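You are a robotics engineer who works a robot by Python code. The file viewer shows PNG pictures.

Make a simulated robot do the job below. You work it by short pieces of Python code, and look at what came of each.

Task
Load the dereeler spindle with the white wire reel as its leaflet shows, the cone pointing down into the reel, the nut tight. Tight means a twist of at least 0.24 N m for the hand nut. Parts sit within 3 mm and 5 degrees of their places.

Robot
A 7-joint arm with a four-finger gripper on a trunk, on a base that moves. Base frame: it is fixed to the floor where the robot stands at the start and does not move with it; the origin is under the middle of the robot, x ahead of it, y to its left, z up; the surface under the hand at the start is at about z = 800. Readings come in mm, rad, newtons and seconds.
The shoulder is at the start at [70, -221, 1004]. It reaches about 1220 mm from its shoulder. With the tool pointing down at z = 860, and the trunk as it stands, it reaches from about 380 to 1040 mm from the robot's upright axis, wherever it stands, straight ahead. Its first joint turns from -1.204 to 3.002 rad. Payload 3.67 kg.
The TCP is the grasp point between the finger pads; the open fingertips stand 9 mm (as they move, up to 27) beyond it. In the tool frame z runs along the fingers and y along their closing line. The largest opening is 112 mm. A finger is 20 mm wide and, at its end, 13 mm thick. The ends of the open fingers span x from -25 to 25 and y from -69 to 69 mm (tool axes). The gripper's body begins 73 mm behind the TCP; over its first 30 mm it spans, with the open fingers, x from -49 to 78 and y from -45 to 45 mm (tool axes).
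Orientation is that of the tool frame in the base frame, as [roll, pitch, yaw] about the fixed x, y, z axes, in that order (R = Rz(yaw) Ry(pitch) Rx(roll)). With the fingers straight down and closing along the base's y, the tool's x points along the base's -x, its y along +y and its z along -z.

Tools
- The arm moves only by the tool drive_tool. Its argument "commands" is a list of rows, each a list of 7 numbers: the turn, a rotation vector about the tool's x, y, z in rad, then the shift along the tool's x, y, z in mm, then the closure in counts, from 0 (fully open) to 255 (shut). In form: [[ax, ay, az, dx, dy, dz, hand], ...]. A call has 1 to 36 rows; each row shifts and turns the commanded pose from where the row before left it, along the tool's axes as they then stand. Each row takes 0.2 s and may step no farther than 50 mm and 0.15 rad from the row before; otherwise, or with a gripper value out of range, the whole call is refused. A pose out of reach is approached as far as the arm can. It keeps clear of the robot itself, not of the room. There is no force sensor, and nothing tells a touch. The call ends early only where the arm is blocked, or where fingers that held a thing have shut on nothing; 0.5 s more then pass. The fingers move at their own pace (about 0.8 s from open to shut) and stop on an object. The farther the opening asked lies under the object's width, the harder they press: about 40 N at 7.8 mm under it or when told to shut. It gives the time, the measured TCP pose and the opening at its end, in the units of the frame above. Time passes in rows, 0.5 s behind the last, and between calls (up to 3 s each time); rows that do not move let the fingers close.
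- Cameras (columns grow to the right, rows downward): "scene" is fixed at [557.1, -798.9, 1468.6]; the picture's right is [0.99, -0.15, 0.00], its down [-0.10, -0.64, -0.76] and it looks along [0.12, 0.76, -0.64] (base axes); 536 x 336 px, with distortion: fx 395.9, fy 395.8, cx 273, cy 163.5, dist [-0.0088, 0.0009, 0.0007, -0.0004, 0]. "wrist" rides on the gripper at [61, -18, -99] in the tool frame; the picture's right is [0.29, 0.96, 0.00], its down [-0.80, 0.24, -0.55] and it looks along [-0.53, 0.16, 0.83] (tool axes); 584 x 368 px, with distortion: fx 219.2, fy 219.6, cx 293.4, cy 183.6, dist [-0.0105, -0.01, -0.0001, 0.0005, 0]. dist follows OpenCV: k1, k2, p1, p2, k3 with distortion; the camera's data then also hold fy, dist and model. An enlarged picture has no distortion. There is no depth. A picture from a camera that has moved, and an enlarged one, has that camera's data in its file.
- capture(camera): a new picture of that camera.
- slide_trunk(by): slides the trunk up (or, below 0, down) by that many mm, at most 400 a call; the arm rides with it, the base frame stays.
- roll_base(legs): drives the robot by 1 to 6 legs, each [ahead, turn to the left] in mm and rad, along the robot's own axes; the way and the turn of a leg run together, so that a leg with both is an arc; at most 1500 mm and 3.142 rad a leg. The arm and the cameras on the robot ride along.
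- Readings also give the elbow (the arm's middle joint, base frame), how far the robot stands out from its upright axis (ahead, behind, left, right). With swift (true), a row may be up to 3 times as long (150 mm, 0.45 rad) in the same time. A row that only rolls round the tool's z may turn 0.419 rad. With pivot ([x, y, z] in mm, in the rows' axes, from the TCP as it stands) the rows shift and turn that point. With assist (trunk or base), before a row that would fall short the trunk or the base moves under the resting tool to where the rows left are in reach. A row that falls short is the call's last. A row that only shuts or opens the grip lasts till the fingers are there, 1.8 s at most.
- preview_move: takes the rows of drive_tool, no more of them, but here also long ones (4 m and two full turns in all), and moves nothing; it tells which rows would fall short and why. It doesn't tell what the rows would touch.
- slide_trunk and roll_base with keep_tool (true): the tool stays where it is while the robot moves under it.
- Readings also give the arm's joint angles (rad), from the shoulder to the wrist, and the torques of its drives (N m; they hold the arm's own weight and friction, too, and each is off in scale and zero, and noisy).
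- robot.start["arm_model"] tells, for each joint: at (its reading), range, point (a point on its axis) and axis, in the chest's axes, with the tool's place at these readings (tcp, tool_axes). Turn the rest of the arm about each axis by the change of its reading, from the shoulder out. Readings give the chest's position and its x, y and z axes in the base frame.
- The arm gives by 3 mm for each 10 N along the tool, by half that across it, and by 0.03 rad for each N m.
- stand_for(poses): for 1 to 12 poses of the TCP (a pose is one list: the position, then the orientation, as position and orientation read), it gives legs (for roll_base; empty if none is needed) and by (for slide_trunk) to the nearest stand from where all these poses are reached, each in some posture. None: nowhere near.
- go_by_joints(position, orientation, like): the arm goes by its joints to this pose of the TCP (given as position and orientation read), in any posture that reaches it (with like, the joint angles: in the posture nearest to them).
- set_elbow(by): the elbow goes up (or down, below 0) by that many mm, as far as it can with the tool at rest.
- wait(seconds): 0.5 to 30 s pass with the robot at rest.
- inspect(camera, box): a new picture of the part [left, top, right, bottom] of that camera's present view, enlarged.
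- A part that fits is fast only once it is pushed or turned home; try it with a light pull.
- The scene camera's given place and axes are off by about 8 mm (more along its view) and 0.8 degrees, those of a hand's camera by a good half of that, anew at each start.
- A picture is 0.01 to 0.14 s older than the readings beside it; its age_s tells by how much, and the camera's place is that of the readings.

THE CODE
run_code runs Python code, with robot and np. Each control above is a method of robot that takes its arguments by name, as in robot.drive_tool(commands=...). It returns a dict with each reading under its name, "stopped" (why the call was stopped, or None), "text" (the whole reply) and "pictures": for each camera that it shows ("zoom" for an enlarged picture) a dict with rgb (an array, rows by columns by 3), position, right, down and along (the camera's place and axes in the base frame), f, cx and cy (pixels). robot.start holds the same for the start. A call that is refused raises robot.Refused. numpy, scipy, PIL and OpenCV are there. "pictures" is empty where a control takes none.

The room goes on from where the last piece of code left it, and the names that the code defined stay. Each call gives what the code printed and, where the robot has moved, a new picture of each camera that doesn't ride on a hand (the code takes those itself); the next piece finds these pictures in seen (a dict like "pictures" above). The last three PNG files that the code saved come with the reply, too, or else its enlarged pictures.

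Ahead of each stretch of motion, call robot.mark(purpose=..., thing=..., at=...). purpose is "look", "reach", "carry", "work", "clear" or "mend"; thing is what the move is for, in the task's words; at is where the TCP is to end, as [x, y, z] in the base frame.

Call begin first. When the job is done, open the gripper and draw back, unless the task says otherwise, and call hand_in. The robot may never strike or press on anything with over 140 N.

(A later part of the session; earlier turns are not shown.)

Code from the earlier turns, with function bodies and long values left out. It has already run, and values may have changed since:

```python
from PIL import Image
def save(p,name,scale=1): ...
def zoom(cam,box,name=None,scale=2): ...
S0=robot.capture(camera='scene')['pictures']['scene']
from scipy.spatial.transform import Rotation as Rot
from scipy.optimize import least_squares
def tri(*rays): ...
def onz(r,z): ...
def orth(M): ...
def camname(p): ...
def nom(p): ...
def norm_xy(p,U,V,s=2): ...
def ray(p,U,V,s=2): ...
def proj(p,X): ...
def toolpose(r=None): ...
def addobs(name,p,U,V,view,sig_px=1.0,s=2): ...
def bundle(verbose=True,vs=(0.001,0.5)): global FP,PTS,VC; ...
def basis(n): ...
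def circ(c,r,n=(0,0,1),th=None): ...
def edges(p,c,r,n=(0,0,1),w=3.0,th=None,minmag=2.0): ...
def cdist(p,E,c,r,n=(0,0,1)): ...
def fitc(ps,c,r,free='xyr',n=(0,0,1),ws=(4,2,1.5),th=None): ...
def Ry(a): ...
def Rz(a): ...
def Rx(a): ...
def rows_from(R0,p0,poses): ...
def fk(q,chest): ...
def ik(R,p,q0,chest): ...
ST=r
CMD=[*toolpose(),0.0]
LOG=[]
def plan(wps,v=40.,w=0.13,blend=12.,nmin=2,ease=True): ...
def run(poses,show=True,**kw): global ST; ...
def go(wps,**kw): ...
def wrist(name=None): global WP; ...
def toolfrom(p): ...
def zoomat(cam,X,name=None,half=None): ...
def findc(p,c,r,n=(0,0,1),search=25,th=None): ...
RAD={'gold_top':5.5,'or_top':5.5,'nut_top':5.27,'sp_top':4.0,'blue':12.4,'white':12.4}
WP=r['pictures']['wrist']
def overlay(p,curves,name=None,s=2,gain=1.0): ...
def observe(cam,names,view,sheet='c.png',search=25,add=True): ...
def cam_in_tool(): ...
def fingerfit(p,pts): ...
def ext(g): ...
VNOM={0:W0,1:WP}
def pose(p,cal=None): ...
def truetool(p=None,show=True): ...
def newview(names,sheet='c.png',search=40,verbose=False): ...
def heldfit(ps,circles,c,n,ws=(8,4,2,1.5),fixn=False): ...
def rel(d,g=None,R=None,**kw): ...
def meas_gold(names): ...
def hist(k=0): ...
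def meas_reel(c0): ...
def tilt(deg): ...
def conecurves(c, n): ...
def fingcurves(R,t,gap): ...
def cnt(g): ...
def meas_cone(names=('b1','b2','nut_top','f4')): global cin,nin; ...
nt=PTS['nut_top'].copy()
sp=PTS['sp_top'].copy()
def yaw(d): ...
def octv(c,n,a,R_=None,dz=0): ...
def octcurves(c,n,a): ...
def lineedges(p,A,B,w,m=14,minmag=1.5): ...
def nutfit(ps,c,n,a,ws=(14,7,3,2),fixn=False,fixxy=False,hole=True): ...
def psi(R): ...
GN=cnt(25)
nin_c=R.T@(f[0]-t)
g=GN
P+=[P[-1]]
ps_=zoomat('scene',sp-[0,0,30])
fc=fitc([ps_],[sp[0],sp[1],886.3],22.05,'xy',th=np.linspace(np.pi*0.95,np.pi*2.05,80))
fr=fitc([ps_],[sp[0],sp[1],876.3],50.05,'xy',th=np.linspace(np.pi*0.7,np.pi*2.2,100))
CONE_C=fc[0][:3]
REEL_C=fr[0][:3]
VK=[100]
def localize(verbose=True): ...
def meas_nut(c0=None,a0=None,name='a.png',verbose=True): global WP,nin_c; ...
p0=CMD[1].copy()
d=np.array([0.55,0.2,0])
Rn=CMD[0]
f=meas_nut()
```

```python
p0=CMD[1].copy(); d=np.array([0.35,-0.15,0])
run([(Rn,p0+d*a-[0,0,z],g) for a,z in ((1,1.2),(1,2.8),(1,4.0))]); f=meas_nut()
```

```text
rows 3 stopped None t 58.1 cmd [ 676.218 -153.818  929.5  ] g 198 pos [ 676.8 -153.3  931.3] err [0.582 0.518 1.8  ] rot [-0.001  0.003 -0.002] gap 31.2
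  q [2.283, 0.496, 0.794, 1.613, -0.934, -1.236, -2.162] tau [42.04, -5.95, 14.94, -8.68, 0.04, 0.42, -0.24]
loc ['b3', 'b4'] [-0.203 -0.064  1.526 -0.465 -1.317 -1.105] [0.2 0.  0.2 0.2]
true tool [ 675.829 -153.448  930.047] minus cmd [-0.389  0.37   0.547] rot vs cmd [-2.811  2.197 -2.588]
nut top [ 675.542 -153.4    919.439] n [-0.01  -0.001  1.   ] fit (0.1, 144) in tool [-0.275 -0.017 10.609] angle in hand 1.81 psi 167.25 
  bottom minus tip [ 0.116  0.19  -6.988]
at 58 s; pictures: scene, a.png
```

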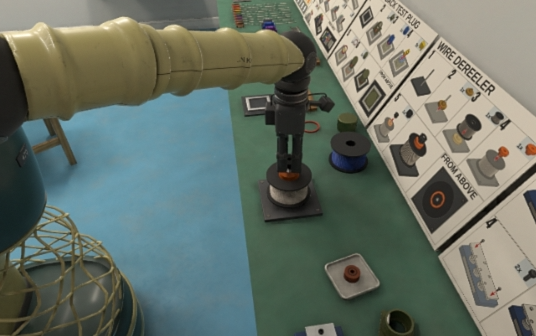

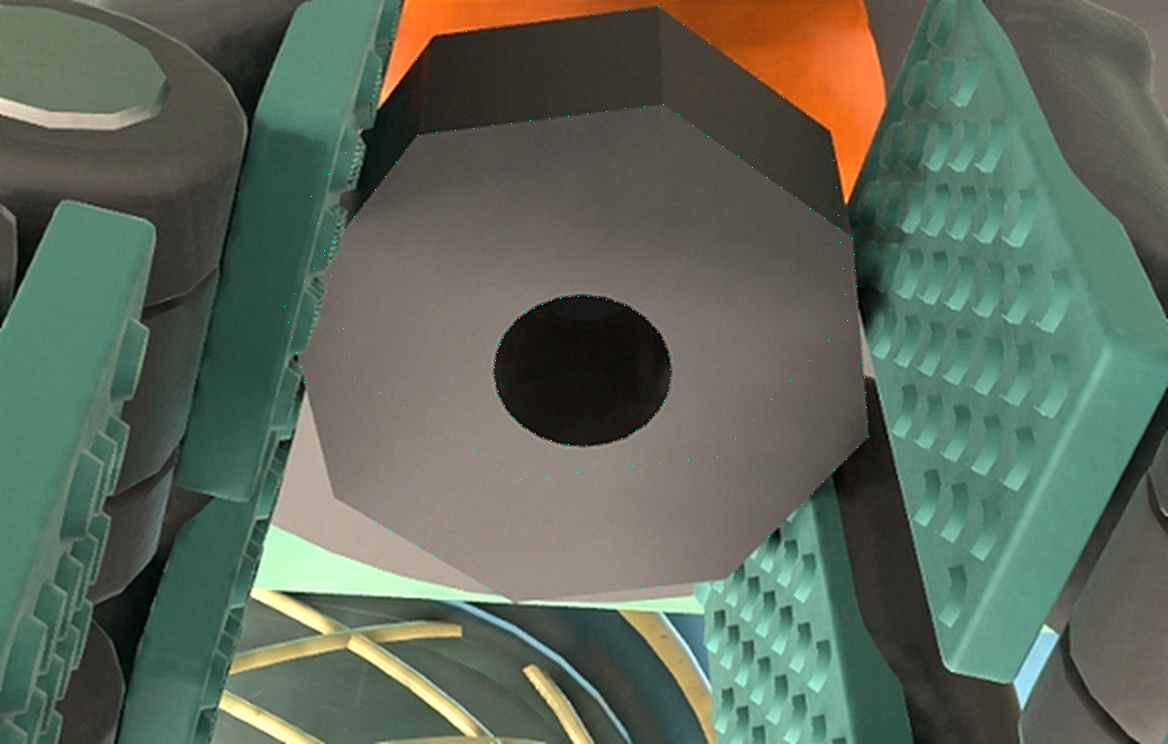

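```python
p0=CMD[1].copy()
run([(Rn,p0+[-0.1,-0.1,-z],g) for z in (1.5,3.5,5.0)]); f=meas_nut()
```

```text
rows 3 stopped None t 59.1 cmd [ 676.118 -153.918  924.5  ] g 198 pos [ 677.5 -152.7  923. ] err [ 1.382  1.218 -1.5  ] rot [-0.002  0.003 -0.002] gap 31.2
  q [2.278, 0.496, 0.791, 1.616, -0.937, -1.229, -2.162] tau [41.71, -4.11, 15.12, -8.74, -0.08, 1.02, -0.22]
loc ['b3', 'b4'] [-1.548 -0.019  0.512 -0.731 -1.315 -0.21 ] [0.3 0.  0.2 0.1]
true tool [ 675.826 -153.469  924.235] minus cmd [-0.292  0.449 -0.265] rot vs cmd [-3.695  3.622 -1.988]
nut top [ 675.632 -153.387  913.655] n [-0.     0.002  1.   ] fit (0.1, 149) in tool [-0.178 -0.084 10.58 ] angle in hand 1.82 psi 167.29 
  bottom minus tip [  0.019   0.143 -12.773]
at 59 s; pictures: scene, a.png
```

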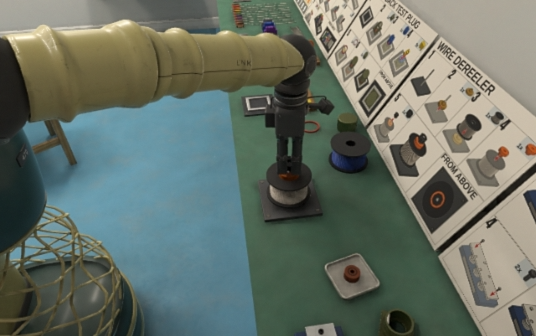

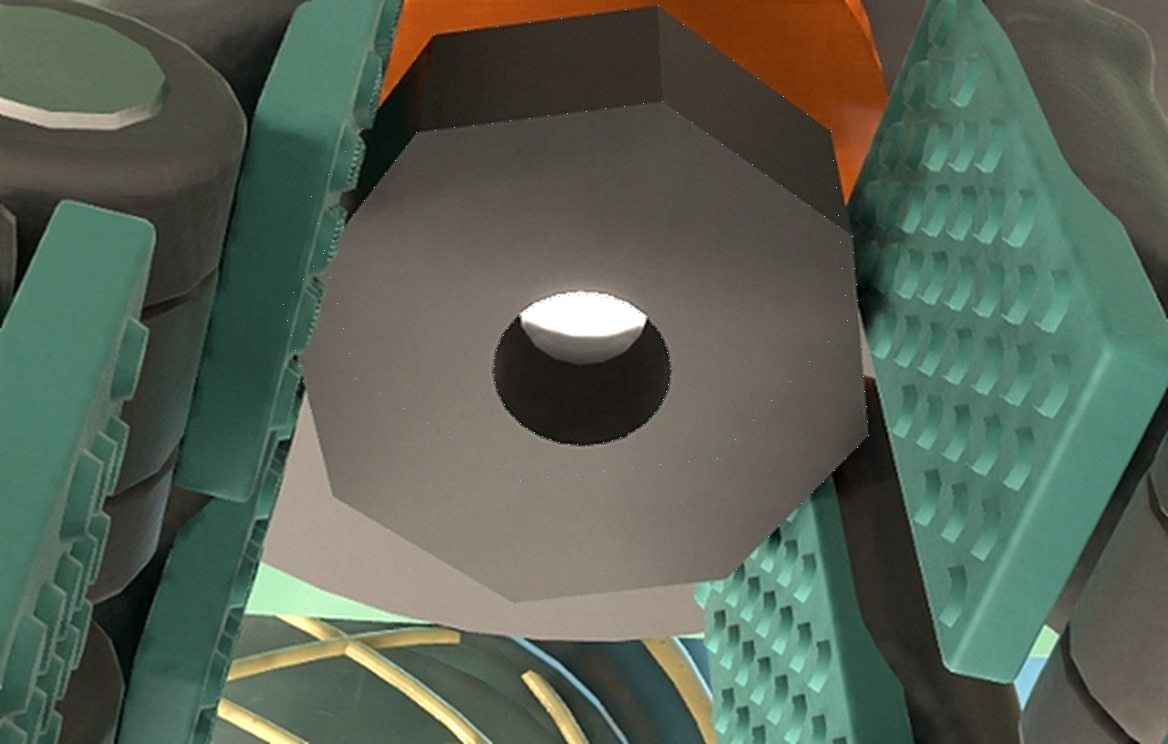

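```python
robot.mark(purpose='work',thing='hand nut: screw it down tight',at=[float(sp[0]),float(sp[1]),917.])
p0=CMD[1].copy()
run([(Rn,p0+[0,0,-z],g) for z in (1.0,2.0)]); f=meas_nut()
```

```text
rows 2 stopped None t 59.8 cmd [ 676.118 -153.918  922.5  ] g 198 pos [ 677.5 -152.7  923. ] err [1.382 1.218 0.5  ] rot [-0.002  0.003 -0.002] gap 31.2
  q [2.278, 0.496, 0.791, 1.616, -0.937, -1.227, -2.162] tau [40.12, -5.32, 13.53, -8.3, -0.13, 0.41, -0.34]
loc ['b3', 'b4'] [-2.407  0.699  0.406 -0.663 -1.249 -0.324] [0.2 0.  0.1 0.1]
true tool [ 675.763 -153.49   924.177] minus cmd [-0.355  0.428  1.677] rot vs cmd [-3.71   2.924 -2.198]
nut top [ 675.582 -153.412  913.594] n [-0.001  0.001  1.   ] fit (0.11, 150) in tool [-0.172 -0.082 10.583] angle in hand 1.83 psi 167.27 
  bottom minus tip [ -0.021   0.127 -12.834]
at 60 s; pictures: scene, a.png
```

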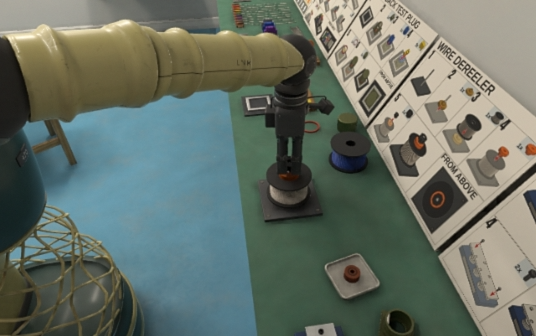

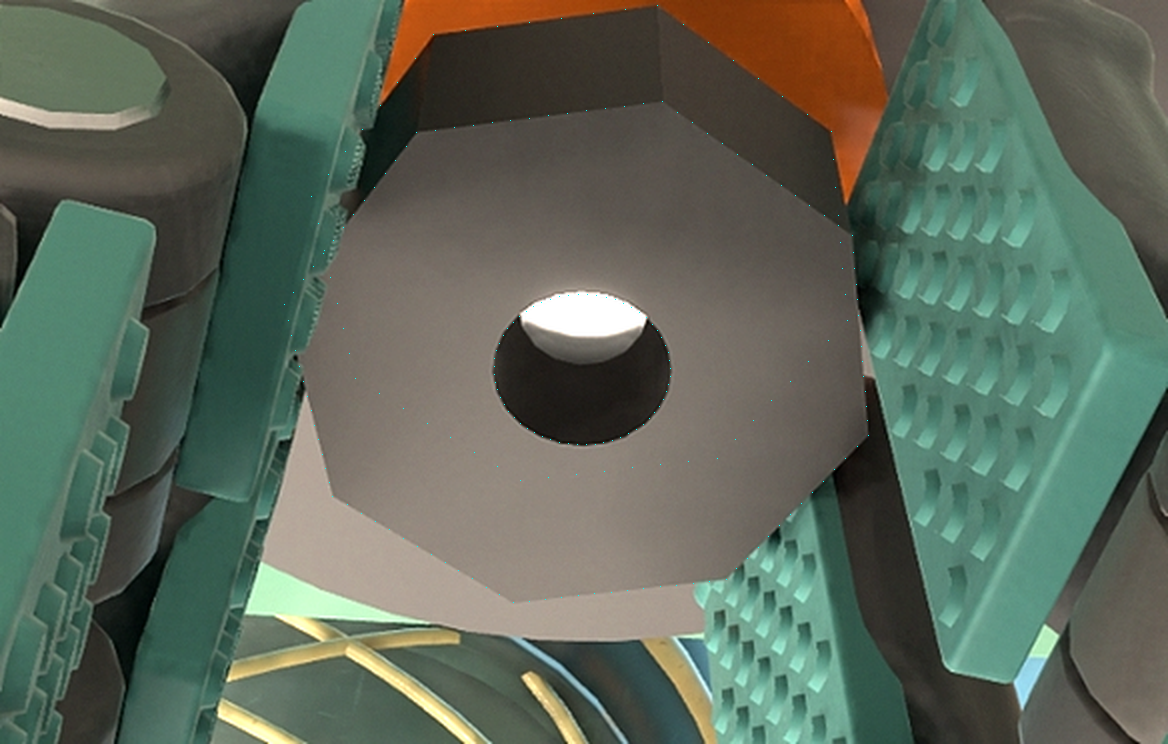

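```python
PSI=[167.4]
def roll(to,g=None,step=23.5):
    a=PSI[0]; L=abs(to-a); n=1
    while True:
        i=np.arange(n); s=np.minimum(1,np.minimum(i+1,n-i)/2.0)
        if s.sum()*step>=L: break
        n+=1
    out=[(yaw(a+(to-a)*u),CMD[1].copy(),CMD[2] if g is None else g) for u in np.cumsum(s)/s.sum()]; PSI[0]=to
    return out
def rows_from(R0,p0,poses):
    rows=[]
    for R,p,g in poses:
        rows.append([round(float(v),7)+0.0 for v in np.r_[Rot.from_matrix(R0.T@R).as_rotvec(),R0.T@(np.array(p,float)-p0),g]]); R0,p0=R,np.array(p,float)
    return rows
run(roll(-12.6,step=18)); f=meas_nut()
```

```text
rows 11 stopped None t 62.4 cmd [ 676.118 -153.918  922.5  ] g 198 pos [ 677.6 -152.9  923.4] err [1.482 1.018 0.9  ] rot [0.003 0.001 0.003] gap 31.2
  q [2.52, 0.056, 0.19, 1.621, -0.192, -0.922, 0.457] tau [40.83, 3.01, 2.71, -13.2, 0.16, 0.77, -0.3]
loc ['b1', 'b2'] [-2.685 -1.15   0.329  0.318  0.196  0.384] [0.2 0.1 0.6 0. ]
true tool [ 675.674 -153.116  923.422] minus cmd [-0.444  0.802  0.922] rot vs cmd [-0.544  1.031  3.553]
nut top [ 675.72  -153.223  912.994] n [0.003 0.004 1.   ] fit (0.14, 144) in tool [-0.077 -0.087 10.429] angle in hand 1.9 psi -12.4 
  bottom minus tip [  0.049   0.271 -13.434]
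at 62 s; pictures: scene, a.png
```

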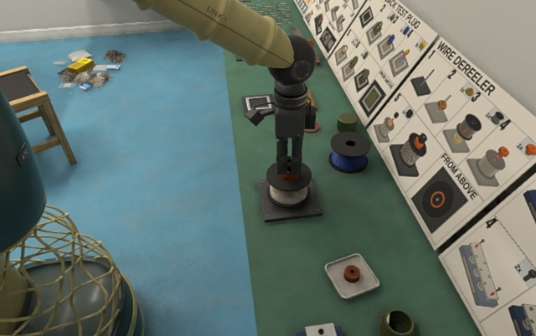

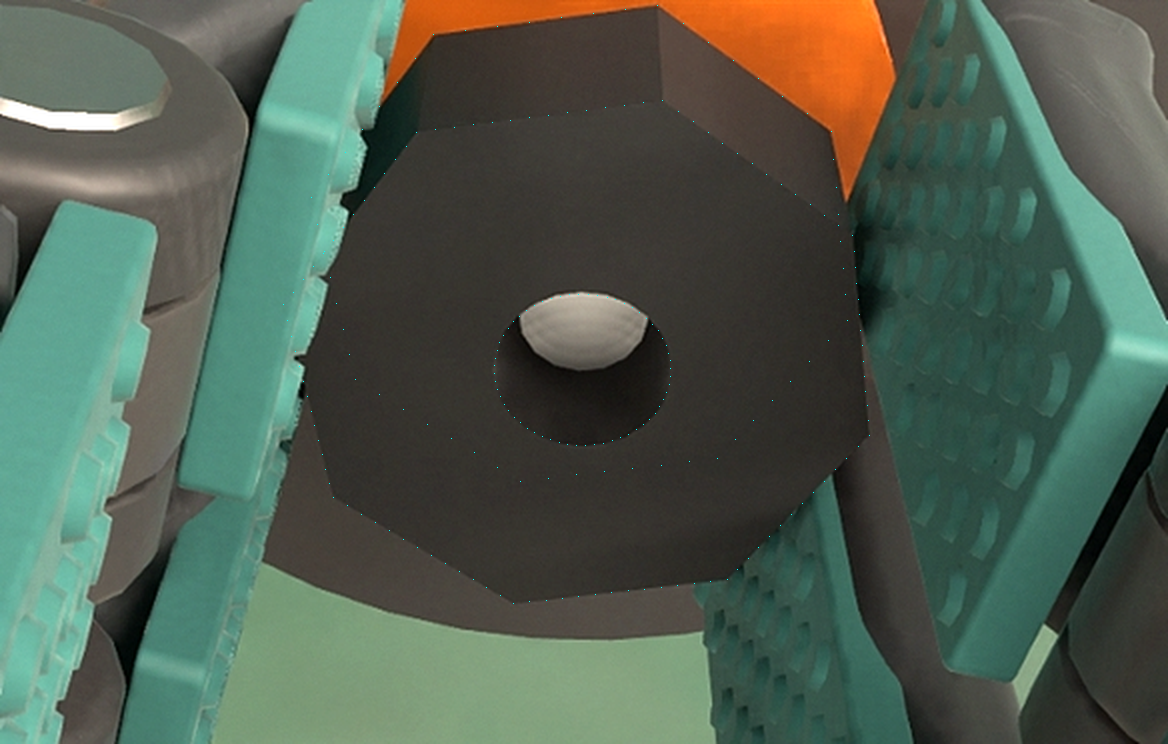

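```python
run(roll(-102.6,step=20)); f=meas_nut(name=None)
GO=cnt(47); CX=np.array([675.75,-153.8])
def regrip(ztop,to=167.4):
    P=[(CMD[0],CMD[1].copy(),GO)]
    P+=roll(to-5,GO); PSI[0]=to
    p=np.array([CX[0]+0.2,CX[1],ztop+10.3]); P+=[(yaw(to),p,GO),(yaw(to),p,GO)]
    return P
run(regrip(f[0][2])); f=meas_nut(c0=f[0])
```

```text
rows 6 stopped None t 63.9 cmd [ 676.118 -153.918  922.5  ] g 198 pos [ 677.8 -152.8  923. ] err [1.682 1.118 0.5  ] rot [ 0.     0.002 -0.002] gap 31.2
  q [2.532, -0.211, -0.086, 1.62, 0.279, -0.935, 1.674] tau [41.26, 7.56, -7.21, -15.82, 0.4, 1.83, -0.31]
loc ['b2', 'b3'] [-2.615 -0.014  1.284  1.051 -1.258 -0.211] [0.1 0.1 0.3 0. ]
true tool [ 675.931 -153.242  923.295] minus cmd [-0.187  0.676  0.795] rot vs cmd [-0.091  1.25  -0.187]
nut top [ 675.766 -153.284  912.851] n [0.002 0.003 1.   ] fit (0.15, 137) in tool [-0.073 -0.14  10.445] angle in hand 1.94 psi -102.61 
  bottom minus tip [  0.1     0.218 -13.577]
rows 16 stopped None t 67.5 cmd [ 675.95  -153.8    923.151] g 148 pos [ 677.3 -152.2  922.1] err [ 1.35   1.6   -1.051] rot [0.001 0.004 0.006] gap 46.2
  q [2.257, 0.513, 0.822, 1.62, -0.965, -1.241, -2.152] tau [42.0, -5.89, 16.22, -8.34, 0.16, 0.24, -0.34]
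loc ['b3', 'b4'] [-1.313  0.466 -1.331  1.067 -1.268  0.006] [0.  0.  0.1 0.1]
true tool [ 675.456 -153.788  922.618] minus cmd [-0.494  0.012 -0.533] rot vs cmd [-1.333  1.666  5.915]
nut top [ 675.517 -153.42   912.407] n [-0.001  0.002  1.   ] fit (0.08, 154) in tool [-0.005 -0.389 10.21 ] angle in hand 1.44 psi 167.74 
  bottom minus tip [ -0.084   0.114 -14.021]
at 68 s; pictures: scene, a.png
```

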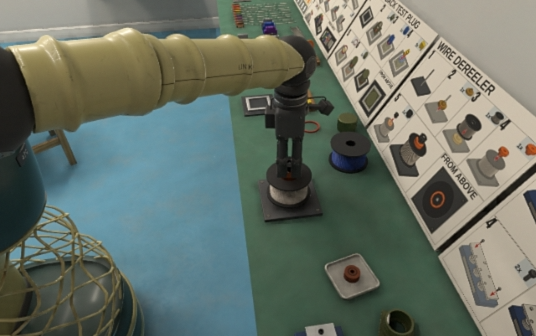

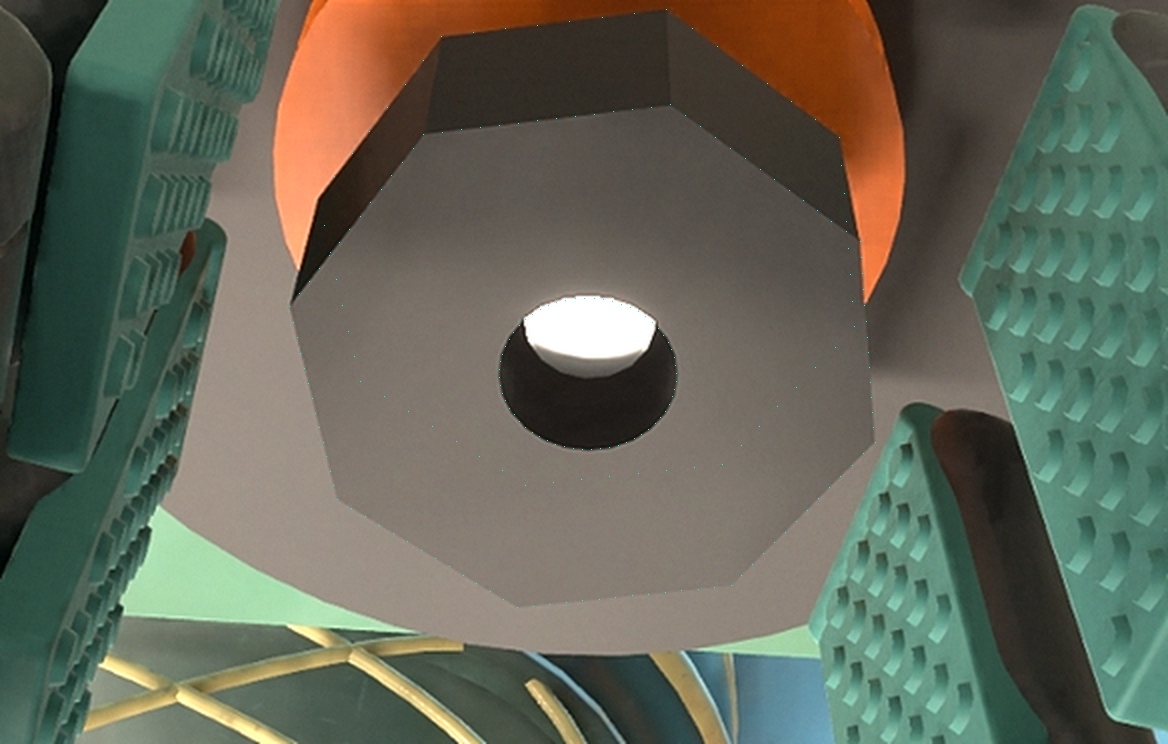

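```python
def stroke(to=-102.6,feed=0.5):
    p=CMD[1]-[0.2,0,feed]; P=[(CMD[0],CMD[1].copy(),GN),(yaw(PSI[0]-6),p,GN)]; PSI[0]-=6
    return P+[(R,p,GN) for R,_,_ in roll(to,GN,step=21)]
zt=f[0][2]
for k in range(4):
    r=run(stroke())
    if r['stopped'] or not 30<r['finger_gap']<33: break
    zt-=1.125
    r=run(regrip(zt+0.2),show=False)
    if r['stopped']: break
    f=meas_nut(c0=[sp[0],sp[1],zt],verbose=False)
    if abs(f[0][2]-zt)>0.5 or abs(np.degrees(f[2])-169.2)>4: break
    zt=f[0][2]
```

```text
rows 16 stopped None t 71.6 cmd [ 675.75  -153.8    922.651] g 198 pos [ 677.3 -151.8  921.9] err [ 1.55   2.    -0.751] rot [ 0.    -0.003 -0.001] gap 31.4
  q [2.536, -0.201, -0.073, 1.623, 0.262, -0.929, 1.689] tau [40.32, 8.42, -5.64, -14.12, 0.23, 0.91, -0.35]
nut top [ 675.655 -153.42   911.365] n [0.001 0.002 1.   ] fit (0.08, 155) in tool [-0.339  0.476 11.17 ] angle in hand 1.08 psi 167.68 
  bottom minus tip [  0.013   0.115 -15.064]
rows 16 stopped None t 79.5 cmd [ 675.75  -153.8    921.282] g 198 pos [ 676.4 -151.1  920. ] err [ 0.65   2.7   -1.282] rot [ 0.006 -0.003 -0.003] gap 32.0
  q [2.534, -0.195, -0.068, 1.625, 0.257, -0.923, 1.691] tau [42.07, 7.28, -7.2, -15.56, -0.16, 0.59, -0.37]
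nut top [ 675.65  -153.378  910.343] n [0.    0.002 1.   ] fit (0.09, 152) in tool [-0.117  0.5   11.493] angle in hand 0.95 psi 167.45 
  bottom minus tip [  0.028   0.16  -16.085]
rows 16 stopped None t 87.1 cmd [ 675.75 -153.8   920.24] g 198 pos [ 677.8 -152.7  919.7] err [ 2.05  1.1  -0.54] rot [ 0.004 -0.002 -0.003] gap 31.8
  q [2.534, -0.188, -0.059, 1.625, 0.241, -0.922, 1.705] tau [40.02, 7.78, -6.23, -14.17, 0.2, 0.69, -0.37]
nut top [ 675.717 -153.411  909.246] n [0.001 0.001 1.   ] fit (0.07, 153) in tool [ 0.15   0.587 11.134] angle in hand 0.9 psi 167.38 
  bottom minus tip [  0.075   0.142 -17.183]
rows 16 stopped None t 94.8 cmd [ 675.75  -153.8    919.218] g 198 pos [ 677.5 -152.5  918.3] err [ 1.75   1.3   -0.918] rot [-0.001 -0.001 -0.004] gap 31.4
  q [2.532, -0.178, -0.049, 1.625, 0.222, -0.916, 1.721] tau [41.86, 7.31, -4.97, -15.55, 0.17, 0.47, -0.27]
nut top [ 675.713 -153.432  908.102] n [0.    0.002 1.   ] fit (0.07, 147) in tool [-0.386 -0.243 11.063] angle in hand 1.17 psi 167.29 
  bottom minus tip [  0.087   0.105 -18.327]
at 98 s; pictures: scene, a.png
```

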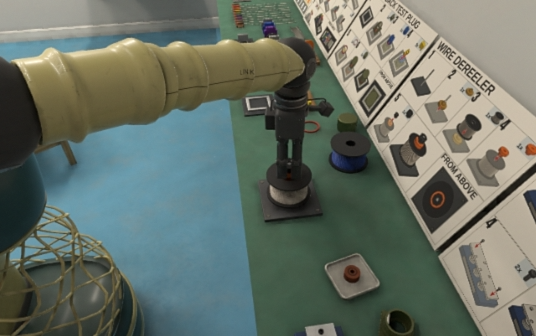

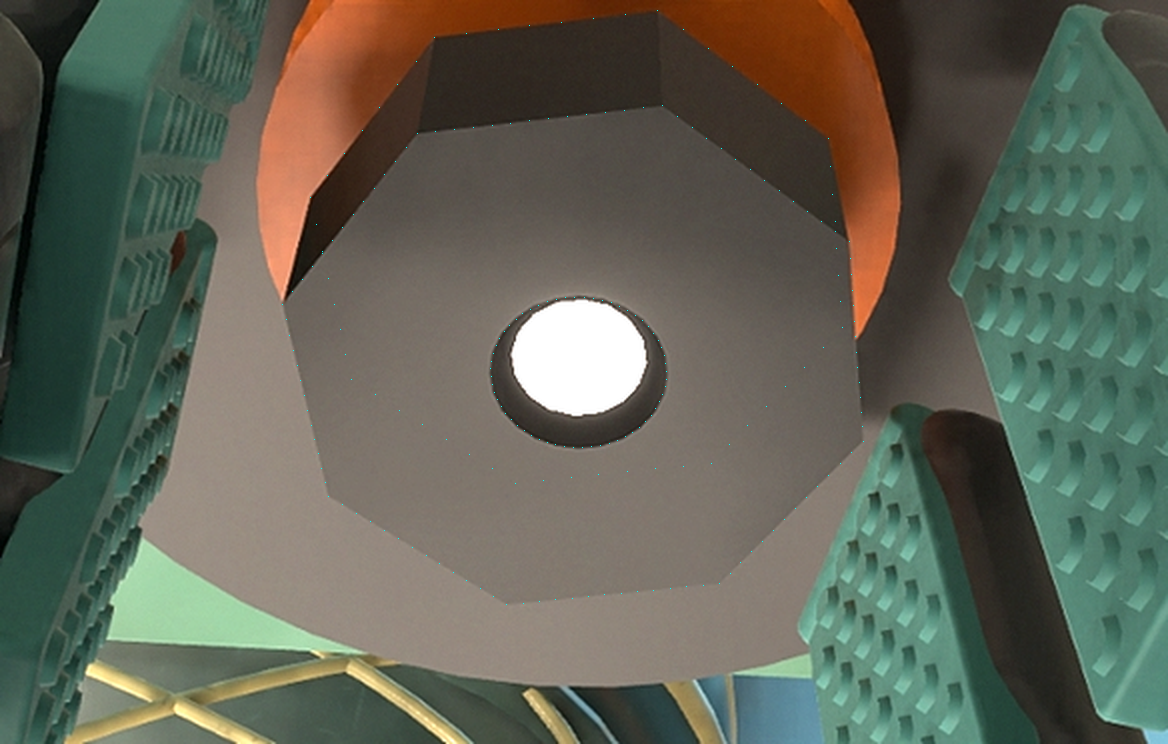

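```python
r=run(stroke()); f=meas_nut(verbose=False,name=None)
t7=np.array([l[3]['joint torques'][6] for l in LOG]); print(t7,t7.mean(),t7.std())
if not r['stopped'] and r['joint torques'][6]<-0.15:
    zt-=1.1
    r=run(regrip(zt),show=False); f=meas_nut(c0=[sp[0],sp[1],zt],verbose=False)
```

```text
rows 16 stopped None t 102.5 cmd [ 675.75  -153.8    918.121] g 198 pos [ 677.  -152.7  917.4] err [ 1.25   1.1   -0.721] rot [ 0.001 -0.001 -0.003] gap 31.6
  q [2.532, -0.166, -0.037, 1.625, 0.199, -0.913, 1.737] tau [42.07, 7.09, -4.37, -14.69, 0.05, 0.74, -0.37]
nut top [ 675.806 -153.278  907.213] n [0.001 0.003 1.   ] fit (0.15, 140) in tool [-0.228 -0.116 10.781] angle in hand 1.29 psi -102.83 
  bottom minus tip [  0.166   0.225 -19.215]
[-0.35 -0.19 -0.3  -0.26 -0.27 -0.29 -0.27 -0.33 -0.31 -0.27 -0.25 -0.29 -0.28 -0.32 -0.25 -0.16 -0.33 -0.34 -0.33 -0.28 -0.31 -0.23 -0.27 -0.22 -0.22 -0.27
 -0.33 -0.3  -0.24 -0.22 -0.34 -0.3  -0.31 -0.34 -0.35 -0.25 -0.37 -0.22 -0.37 -0.26 -0.27 -0.26 -0.37] -0.2858139534883721 0.049331934943808574
nut top [ 675.688 -153.409  906.945] n [0.001 0.002 1.   ] fit (0.08, 156) in tool [-0.454  1.054 11.896] angle in hand 0.89 psi 167.45 
  bottom minus tip [  0.052   0.127 -19.483]
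at 106 s; pictures: scene, a.png
```

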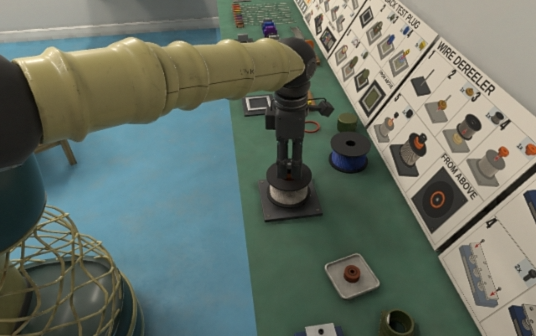

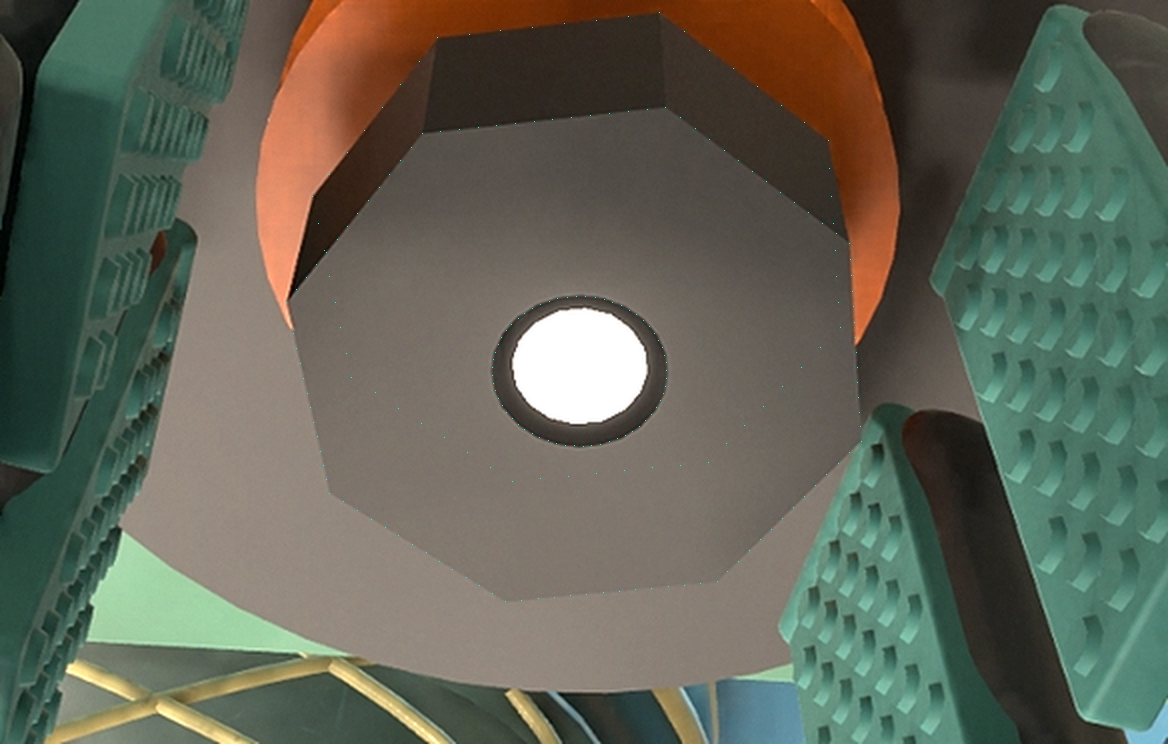

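```python
GN=cnt(23); T0=-0.286
r=run(stroke(to=97.4,feed=0.3))
def step(d):
    PSI[0]-=d; r=run([(yaw(PSI[0]),CMD[1].copy(),GN)],show=False)
    R,_=toolpose(); print('psi',round(PSI[0],1),'tau',round(r['joint torques'][6]-T0,2),'lag mrad',round(1000*Rot.from_matrix(R@CMD[0].T).as_rotvec()[2],1),'gap',r['finger_gap'],r['stopped']); return r['joint torques'][6]-T0
tq=r['joint torques'][6]-T0
while tq<0.13 and PSI[0]>-20 and not ST['stopped']:
    tq=step(10)
f=meas_nut()
```

```text
rows 7 stopped None t 108.5 cmd [ 675.75  -153.8    917.002] g 203 pos [ 676.9 -151.9  916.9] err [ 1.15   1.9   -0.102] rot [ 0.004  0.002 -0.009] gap 31.9
  q [2.347, 0.421, 0.649, 1.623, -0.813, -1.127, -1.007] tau [40.25, -6.49, 13.81, -9.2, 0.48, 1.18, -0.33]
psi 87.4 tau -0.02 lag mrad -6.8 gap 31.9 None
psi 77.4 tau -0.02 lag mrad -4.3 gap 31.9 None
psi 67.4 tau 0.01 lag mrad -8.8 gap 31.9 None
psi 57.4 tau -0.1 lag mrad -3.2 gap 31.9 None
psi 47.4 tau -0.06 lag mrad -3.7 gap 31.9 None
psi 37.4 tau 0.05 lag mrad -5.2 gap 31.9 None
psi 27.4 tau -0.04 lag mrad -3.6 gap 31.9 None
psi 17.4 tau 0.02 lag mrad -2.1 gap 31.9 None
psi 7.4 tau -0.16 lag mrad -1.6 gap 31.9 None
psi -2.6 tau 0.01 lag mrad -1.2 gap 31.9 None
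psi -12.6 tau -0.07 lag mrad -1.7 gap 31.9 None
psi -22.6 tau 0.17 lag mrad 1.9 gap 31.9 None
loc ['b1', 'b2'] [-2.539 -0.889  1.961 -0.482  0.461 -0.243] [0.3 0.1 0.9 0. ]
true tool [ 675.764 -153.099  917.495] minus cmd [0.014 0.701 0.493] rot vs cmd [-3.574 -1.673  3.118]
nut top [ 675.765 -153.262  906.109] n [-0.     0.002  1.   ] fit (0.13, 142) in tool [-0.03  -0.119 11.386] angle in hand 1.77 psi -22.42 
  bottom minus tip [  0.15    0.268 -20.32 ]
at 115 s; pictures: scene, a.png
```

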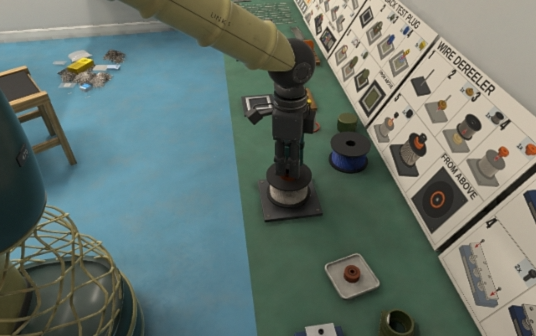

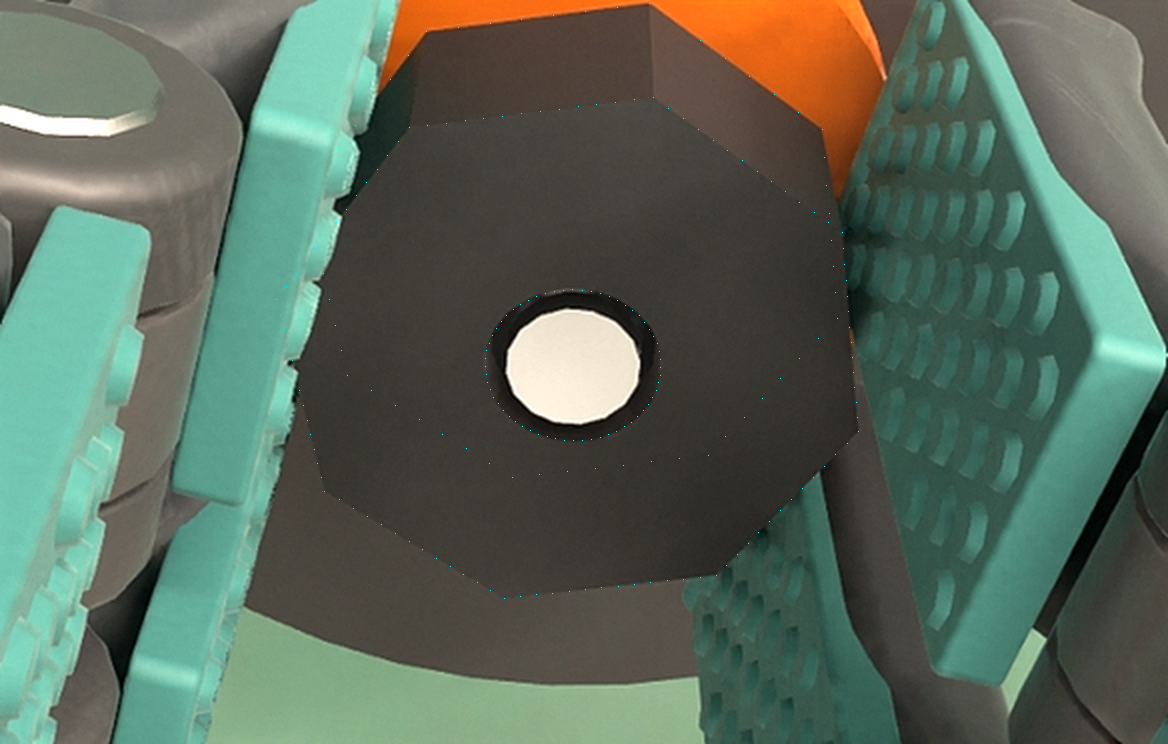

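```python
for k in range(6):
    tq=step(4)
    if tq>0.40 or ST['stopped']: break
f=meas_nut()
```

```text
psi -26.6 tau 0.21 lag mrad 9.7 gap 31.9 None
psi -30.6 tau 0.44 lag mrad 14.5 gap 31.9 None
loc ['b2'] [-4.695 -3.144  1.259  0.236  0.019  0.927] [0.3 0.1]
true tool [ 675.765 -153.034  917.667] minus cmd [0.015 0.766 0.665] rot vs cmd [-5.823 -2.172 14.391]
nut top [ 675.753 -153.24   906.302] n [-0.001  0.004  1.   ] fit (0.12, 144) in tool [-0.038 -0.14  11.366] angle in hand 1.79 psi -29.77 
  bottom minus tip [  0.146   0.254 -20.126]
at 116 s; pictures: scene, a.png
```

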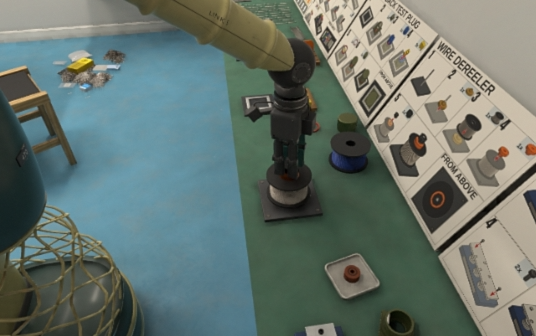

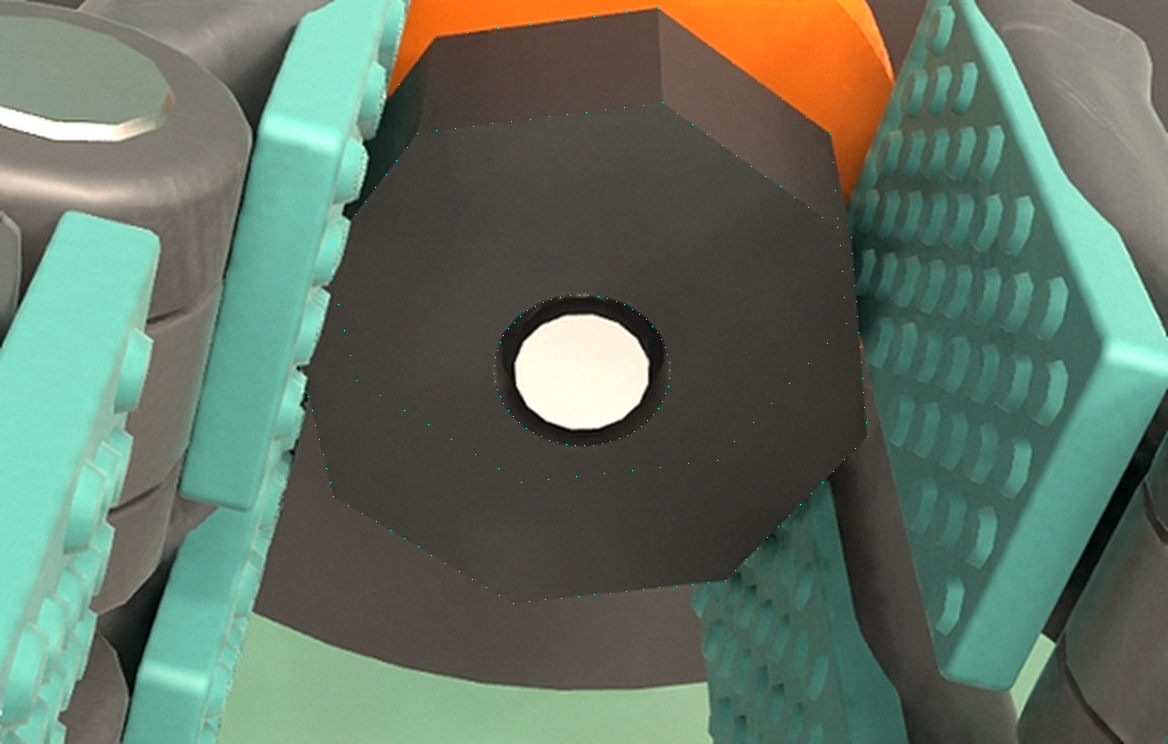

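```python
ts=[]
for k in range(4):
    r=robot.wait(seconds=0.5); ts.append(r['joint torques'][6]-T0); print(round(ts[-1],2),r['orientation'],r['joint angles'][6])
print(np.mean(ts))
```

```text
0.41 [-3.141, 0.003, 2.616] 0.798
0.28 [-3.14, 0.003, 2.614] 0.798
0.18 [-3.14, 0.005, 2.611] 0.799
0.18 [-3.14, 0.005, 2.609] 0.801
0.25849999999999995
at 118 s; pictures: scene
```

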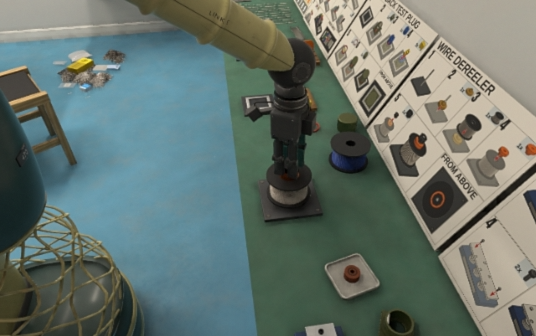

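```python
tq=step(2.5); print(ST['joint angles'],ST['joint torques']); f=meas_nut()
```

```text
psi -33.1 tau 0.48 lag mrad 10.1 gap 31.9 None
[2.512, 0.072, 0.211, 1.627, -0.236, -0.916, 0.843] [40.94, -1.15, 4.28, -13.07, 0.93, -0.46, 0.19]
loc ['b2'] [-4.456 -1.602  2.176  0.425 -0.24   1.128] [0.3 0.1]
true tool [ 675.773 -152.931  917.726] minus cmd [0.023 0.869 0.725] rot vs cmd [-9.783 -1.735 11.933]
nut top [ 675.721 -153.207  906.441] n [0.001 0.005 1.   ] fit (0.13, 141) in tool [-0.029 -0.178 11.287] angle in hand 1.94 psi -32.41 
  bottom minus tip [  0.076   0.258 -19.987]
at 118 s; pictures: scene, a.png
```

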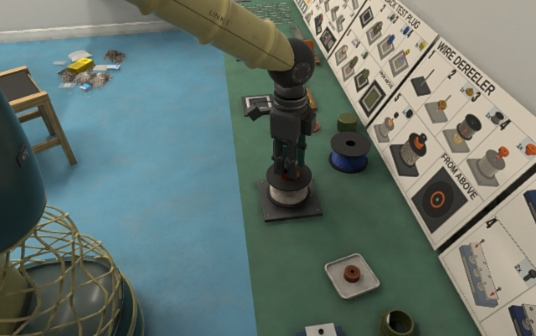

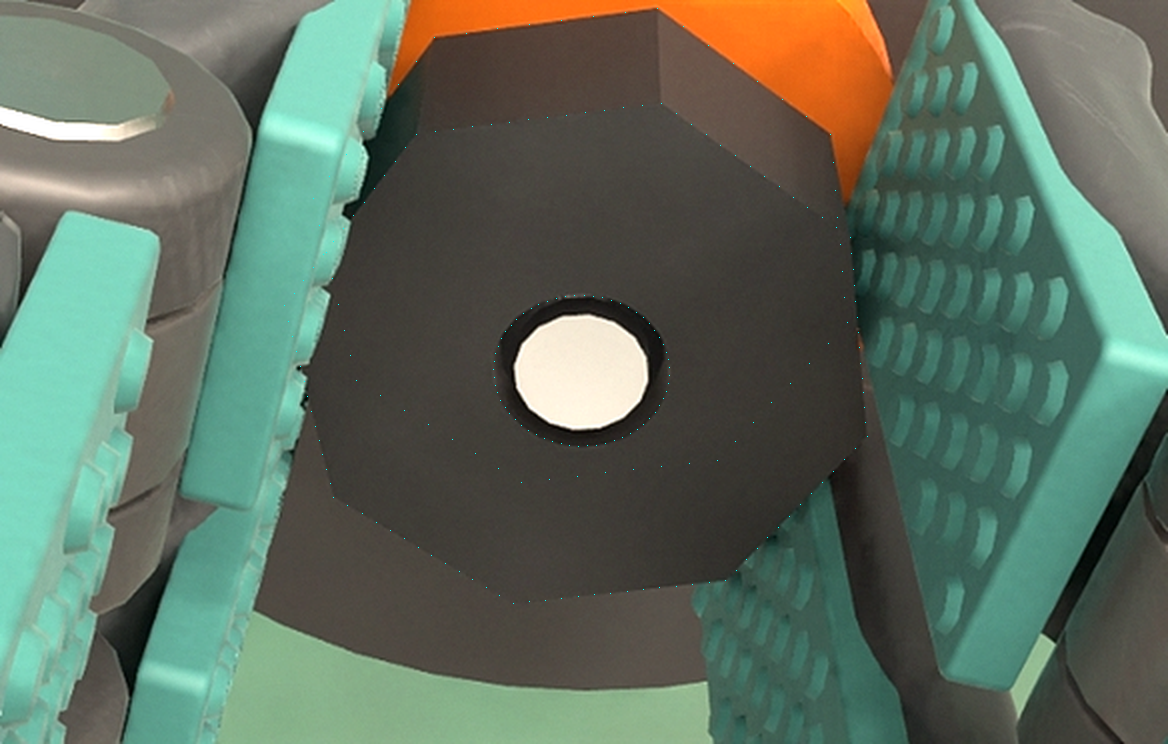

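```python
robot.mark(purpose='clear',thing='hand nut',at=[665,-150,1040])
Rn=CMD[0]
run([(Rn,CMD[1].copy(),cnt(55))],show=False)
go([(Rn,CMD[1]+[0,0,40],cnt(85)),(Rn,[665,-150,1040],0)],v=30)
wrist('a.png')
ps_=zoomat('scene',sp-[0,0,45],'b.png',half=50)
print('cone',fitc([ps_],CONE_C,22.05,'xz',th=np.linspace(np.pi*0.95,np.pi*2.05,80)))
print('reel',fitc([ps_],REEL_C,50.05,'xz',th=np.linspace(np.pi*0.7,np.pi*2.2,100)))
ff=nutfit([ps_],[sp[0],sp[1],906.3],[0,0,1],f[2],ws=(6,4,3),fixn=True,fixxy=True); print('nut',ff,np.degrees(ff[2]),np.degrees(f[2]))
S1=robot.capture(camera='scene')['pictures']['scene']
Image.fromarray(np.hstack([S0['rgb'][:,200:],S1['rgb'][:,200:]])).resize((1344,672),Image.LANCZOS).save('c.png')
```

```text
rows 6 stopped None t 120.8 cmd [ 665. -150. 1040.] g 0 pos [ 667.  -147.6 1040.8] err [2.  2.4 0.8] rot [-0.003  0.001  0.   ] gap 112.0
  q [2.639, 0.072, 0.223, 1.553, -0.19, -1.114, 0.827] tau [35.94, 1.73, 2.22, -14.5, 0.1, 0.26, -0.25]
cam in tool [  61.955  -19.695 -100.111]
cone (array([ 675.122, -153.141,  886.201,   22.05 ]), 0.06, 74)
reel (array([ 675.115, -153.426,  876.194,   50.05 ]), 0.23, 94)
nut (array([ 675.618, -153.568,  906.281]), array([-0.,  0.,  1.]), np.float64(-0.5311820784664354), 0.06, 99) -30.434491249113677 -30.473003002847506
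at 121 s; pictures: scene, a.png, b.png, c.png
```

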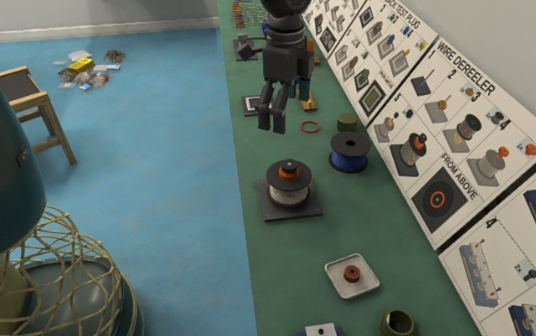

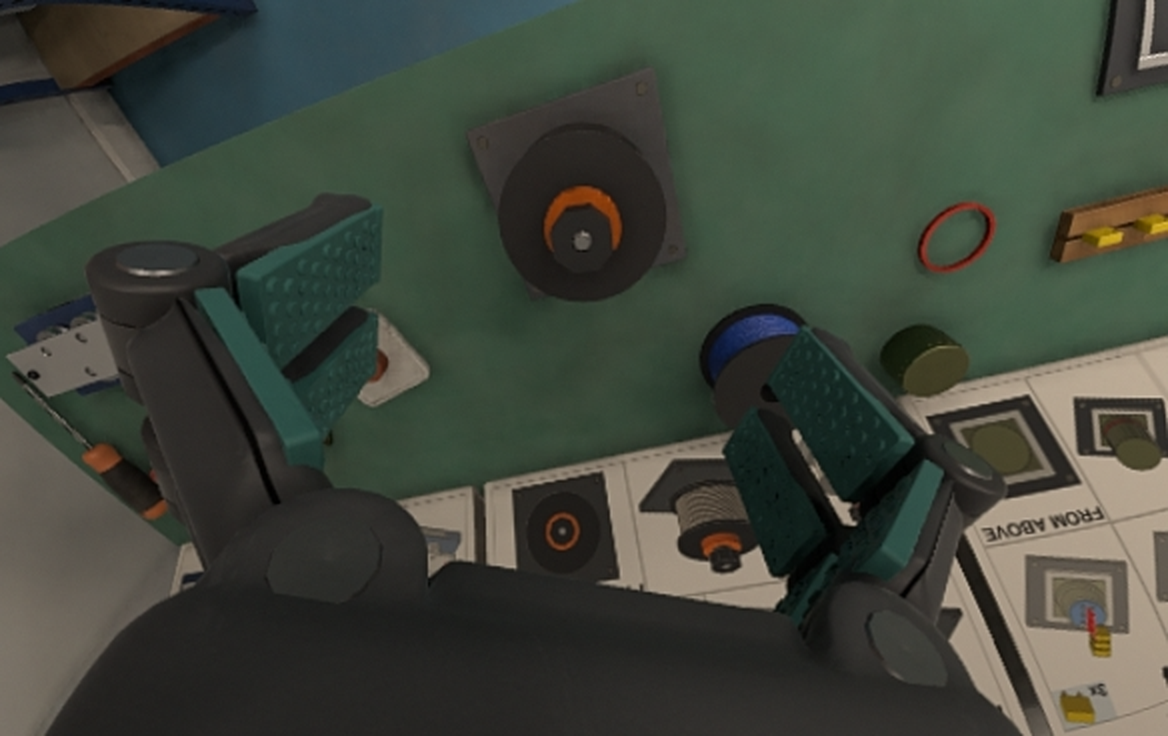

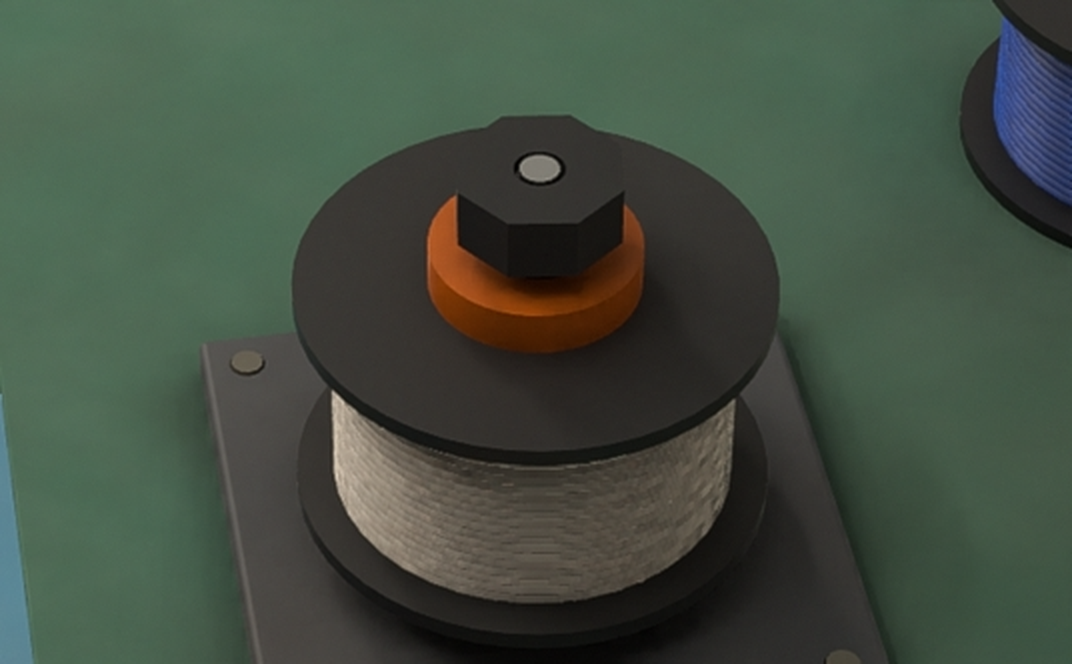

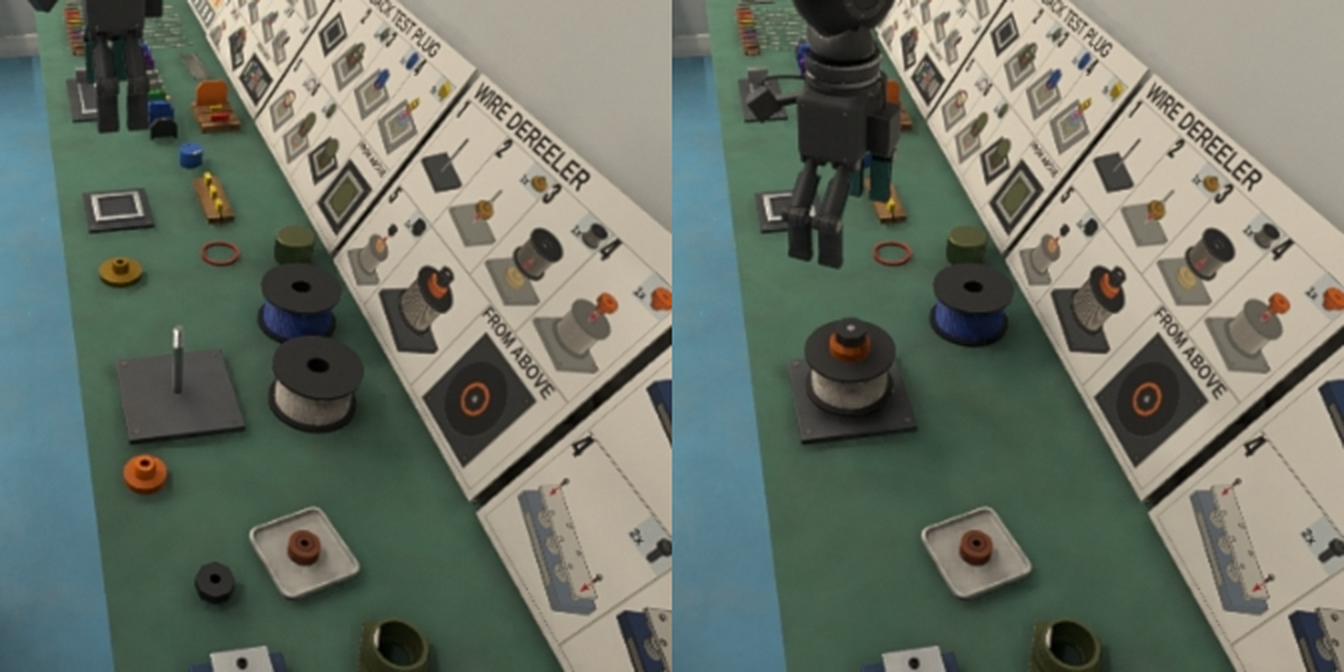

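Request:
hand_in()

```text
Handed in.
```

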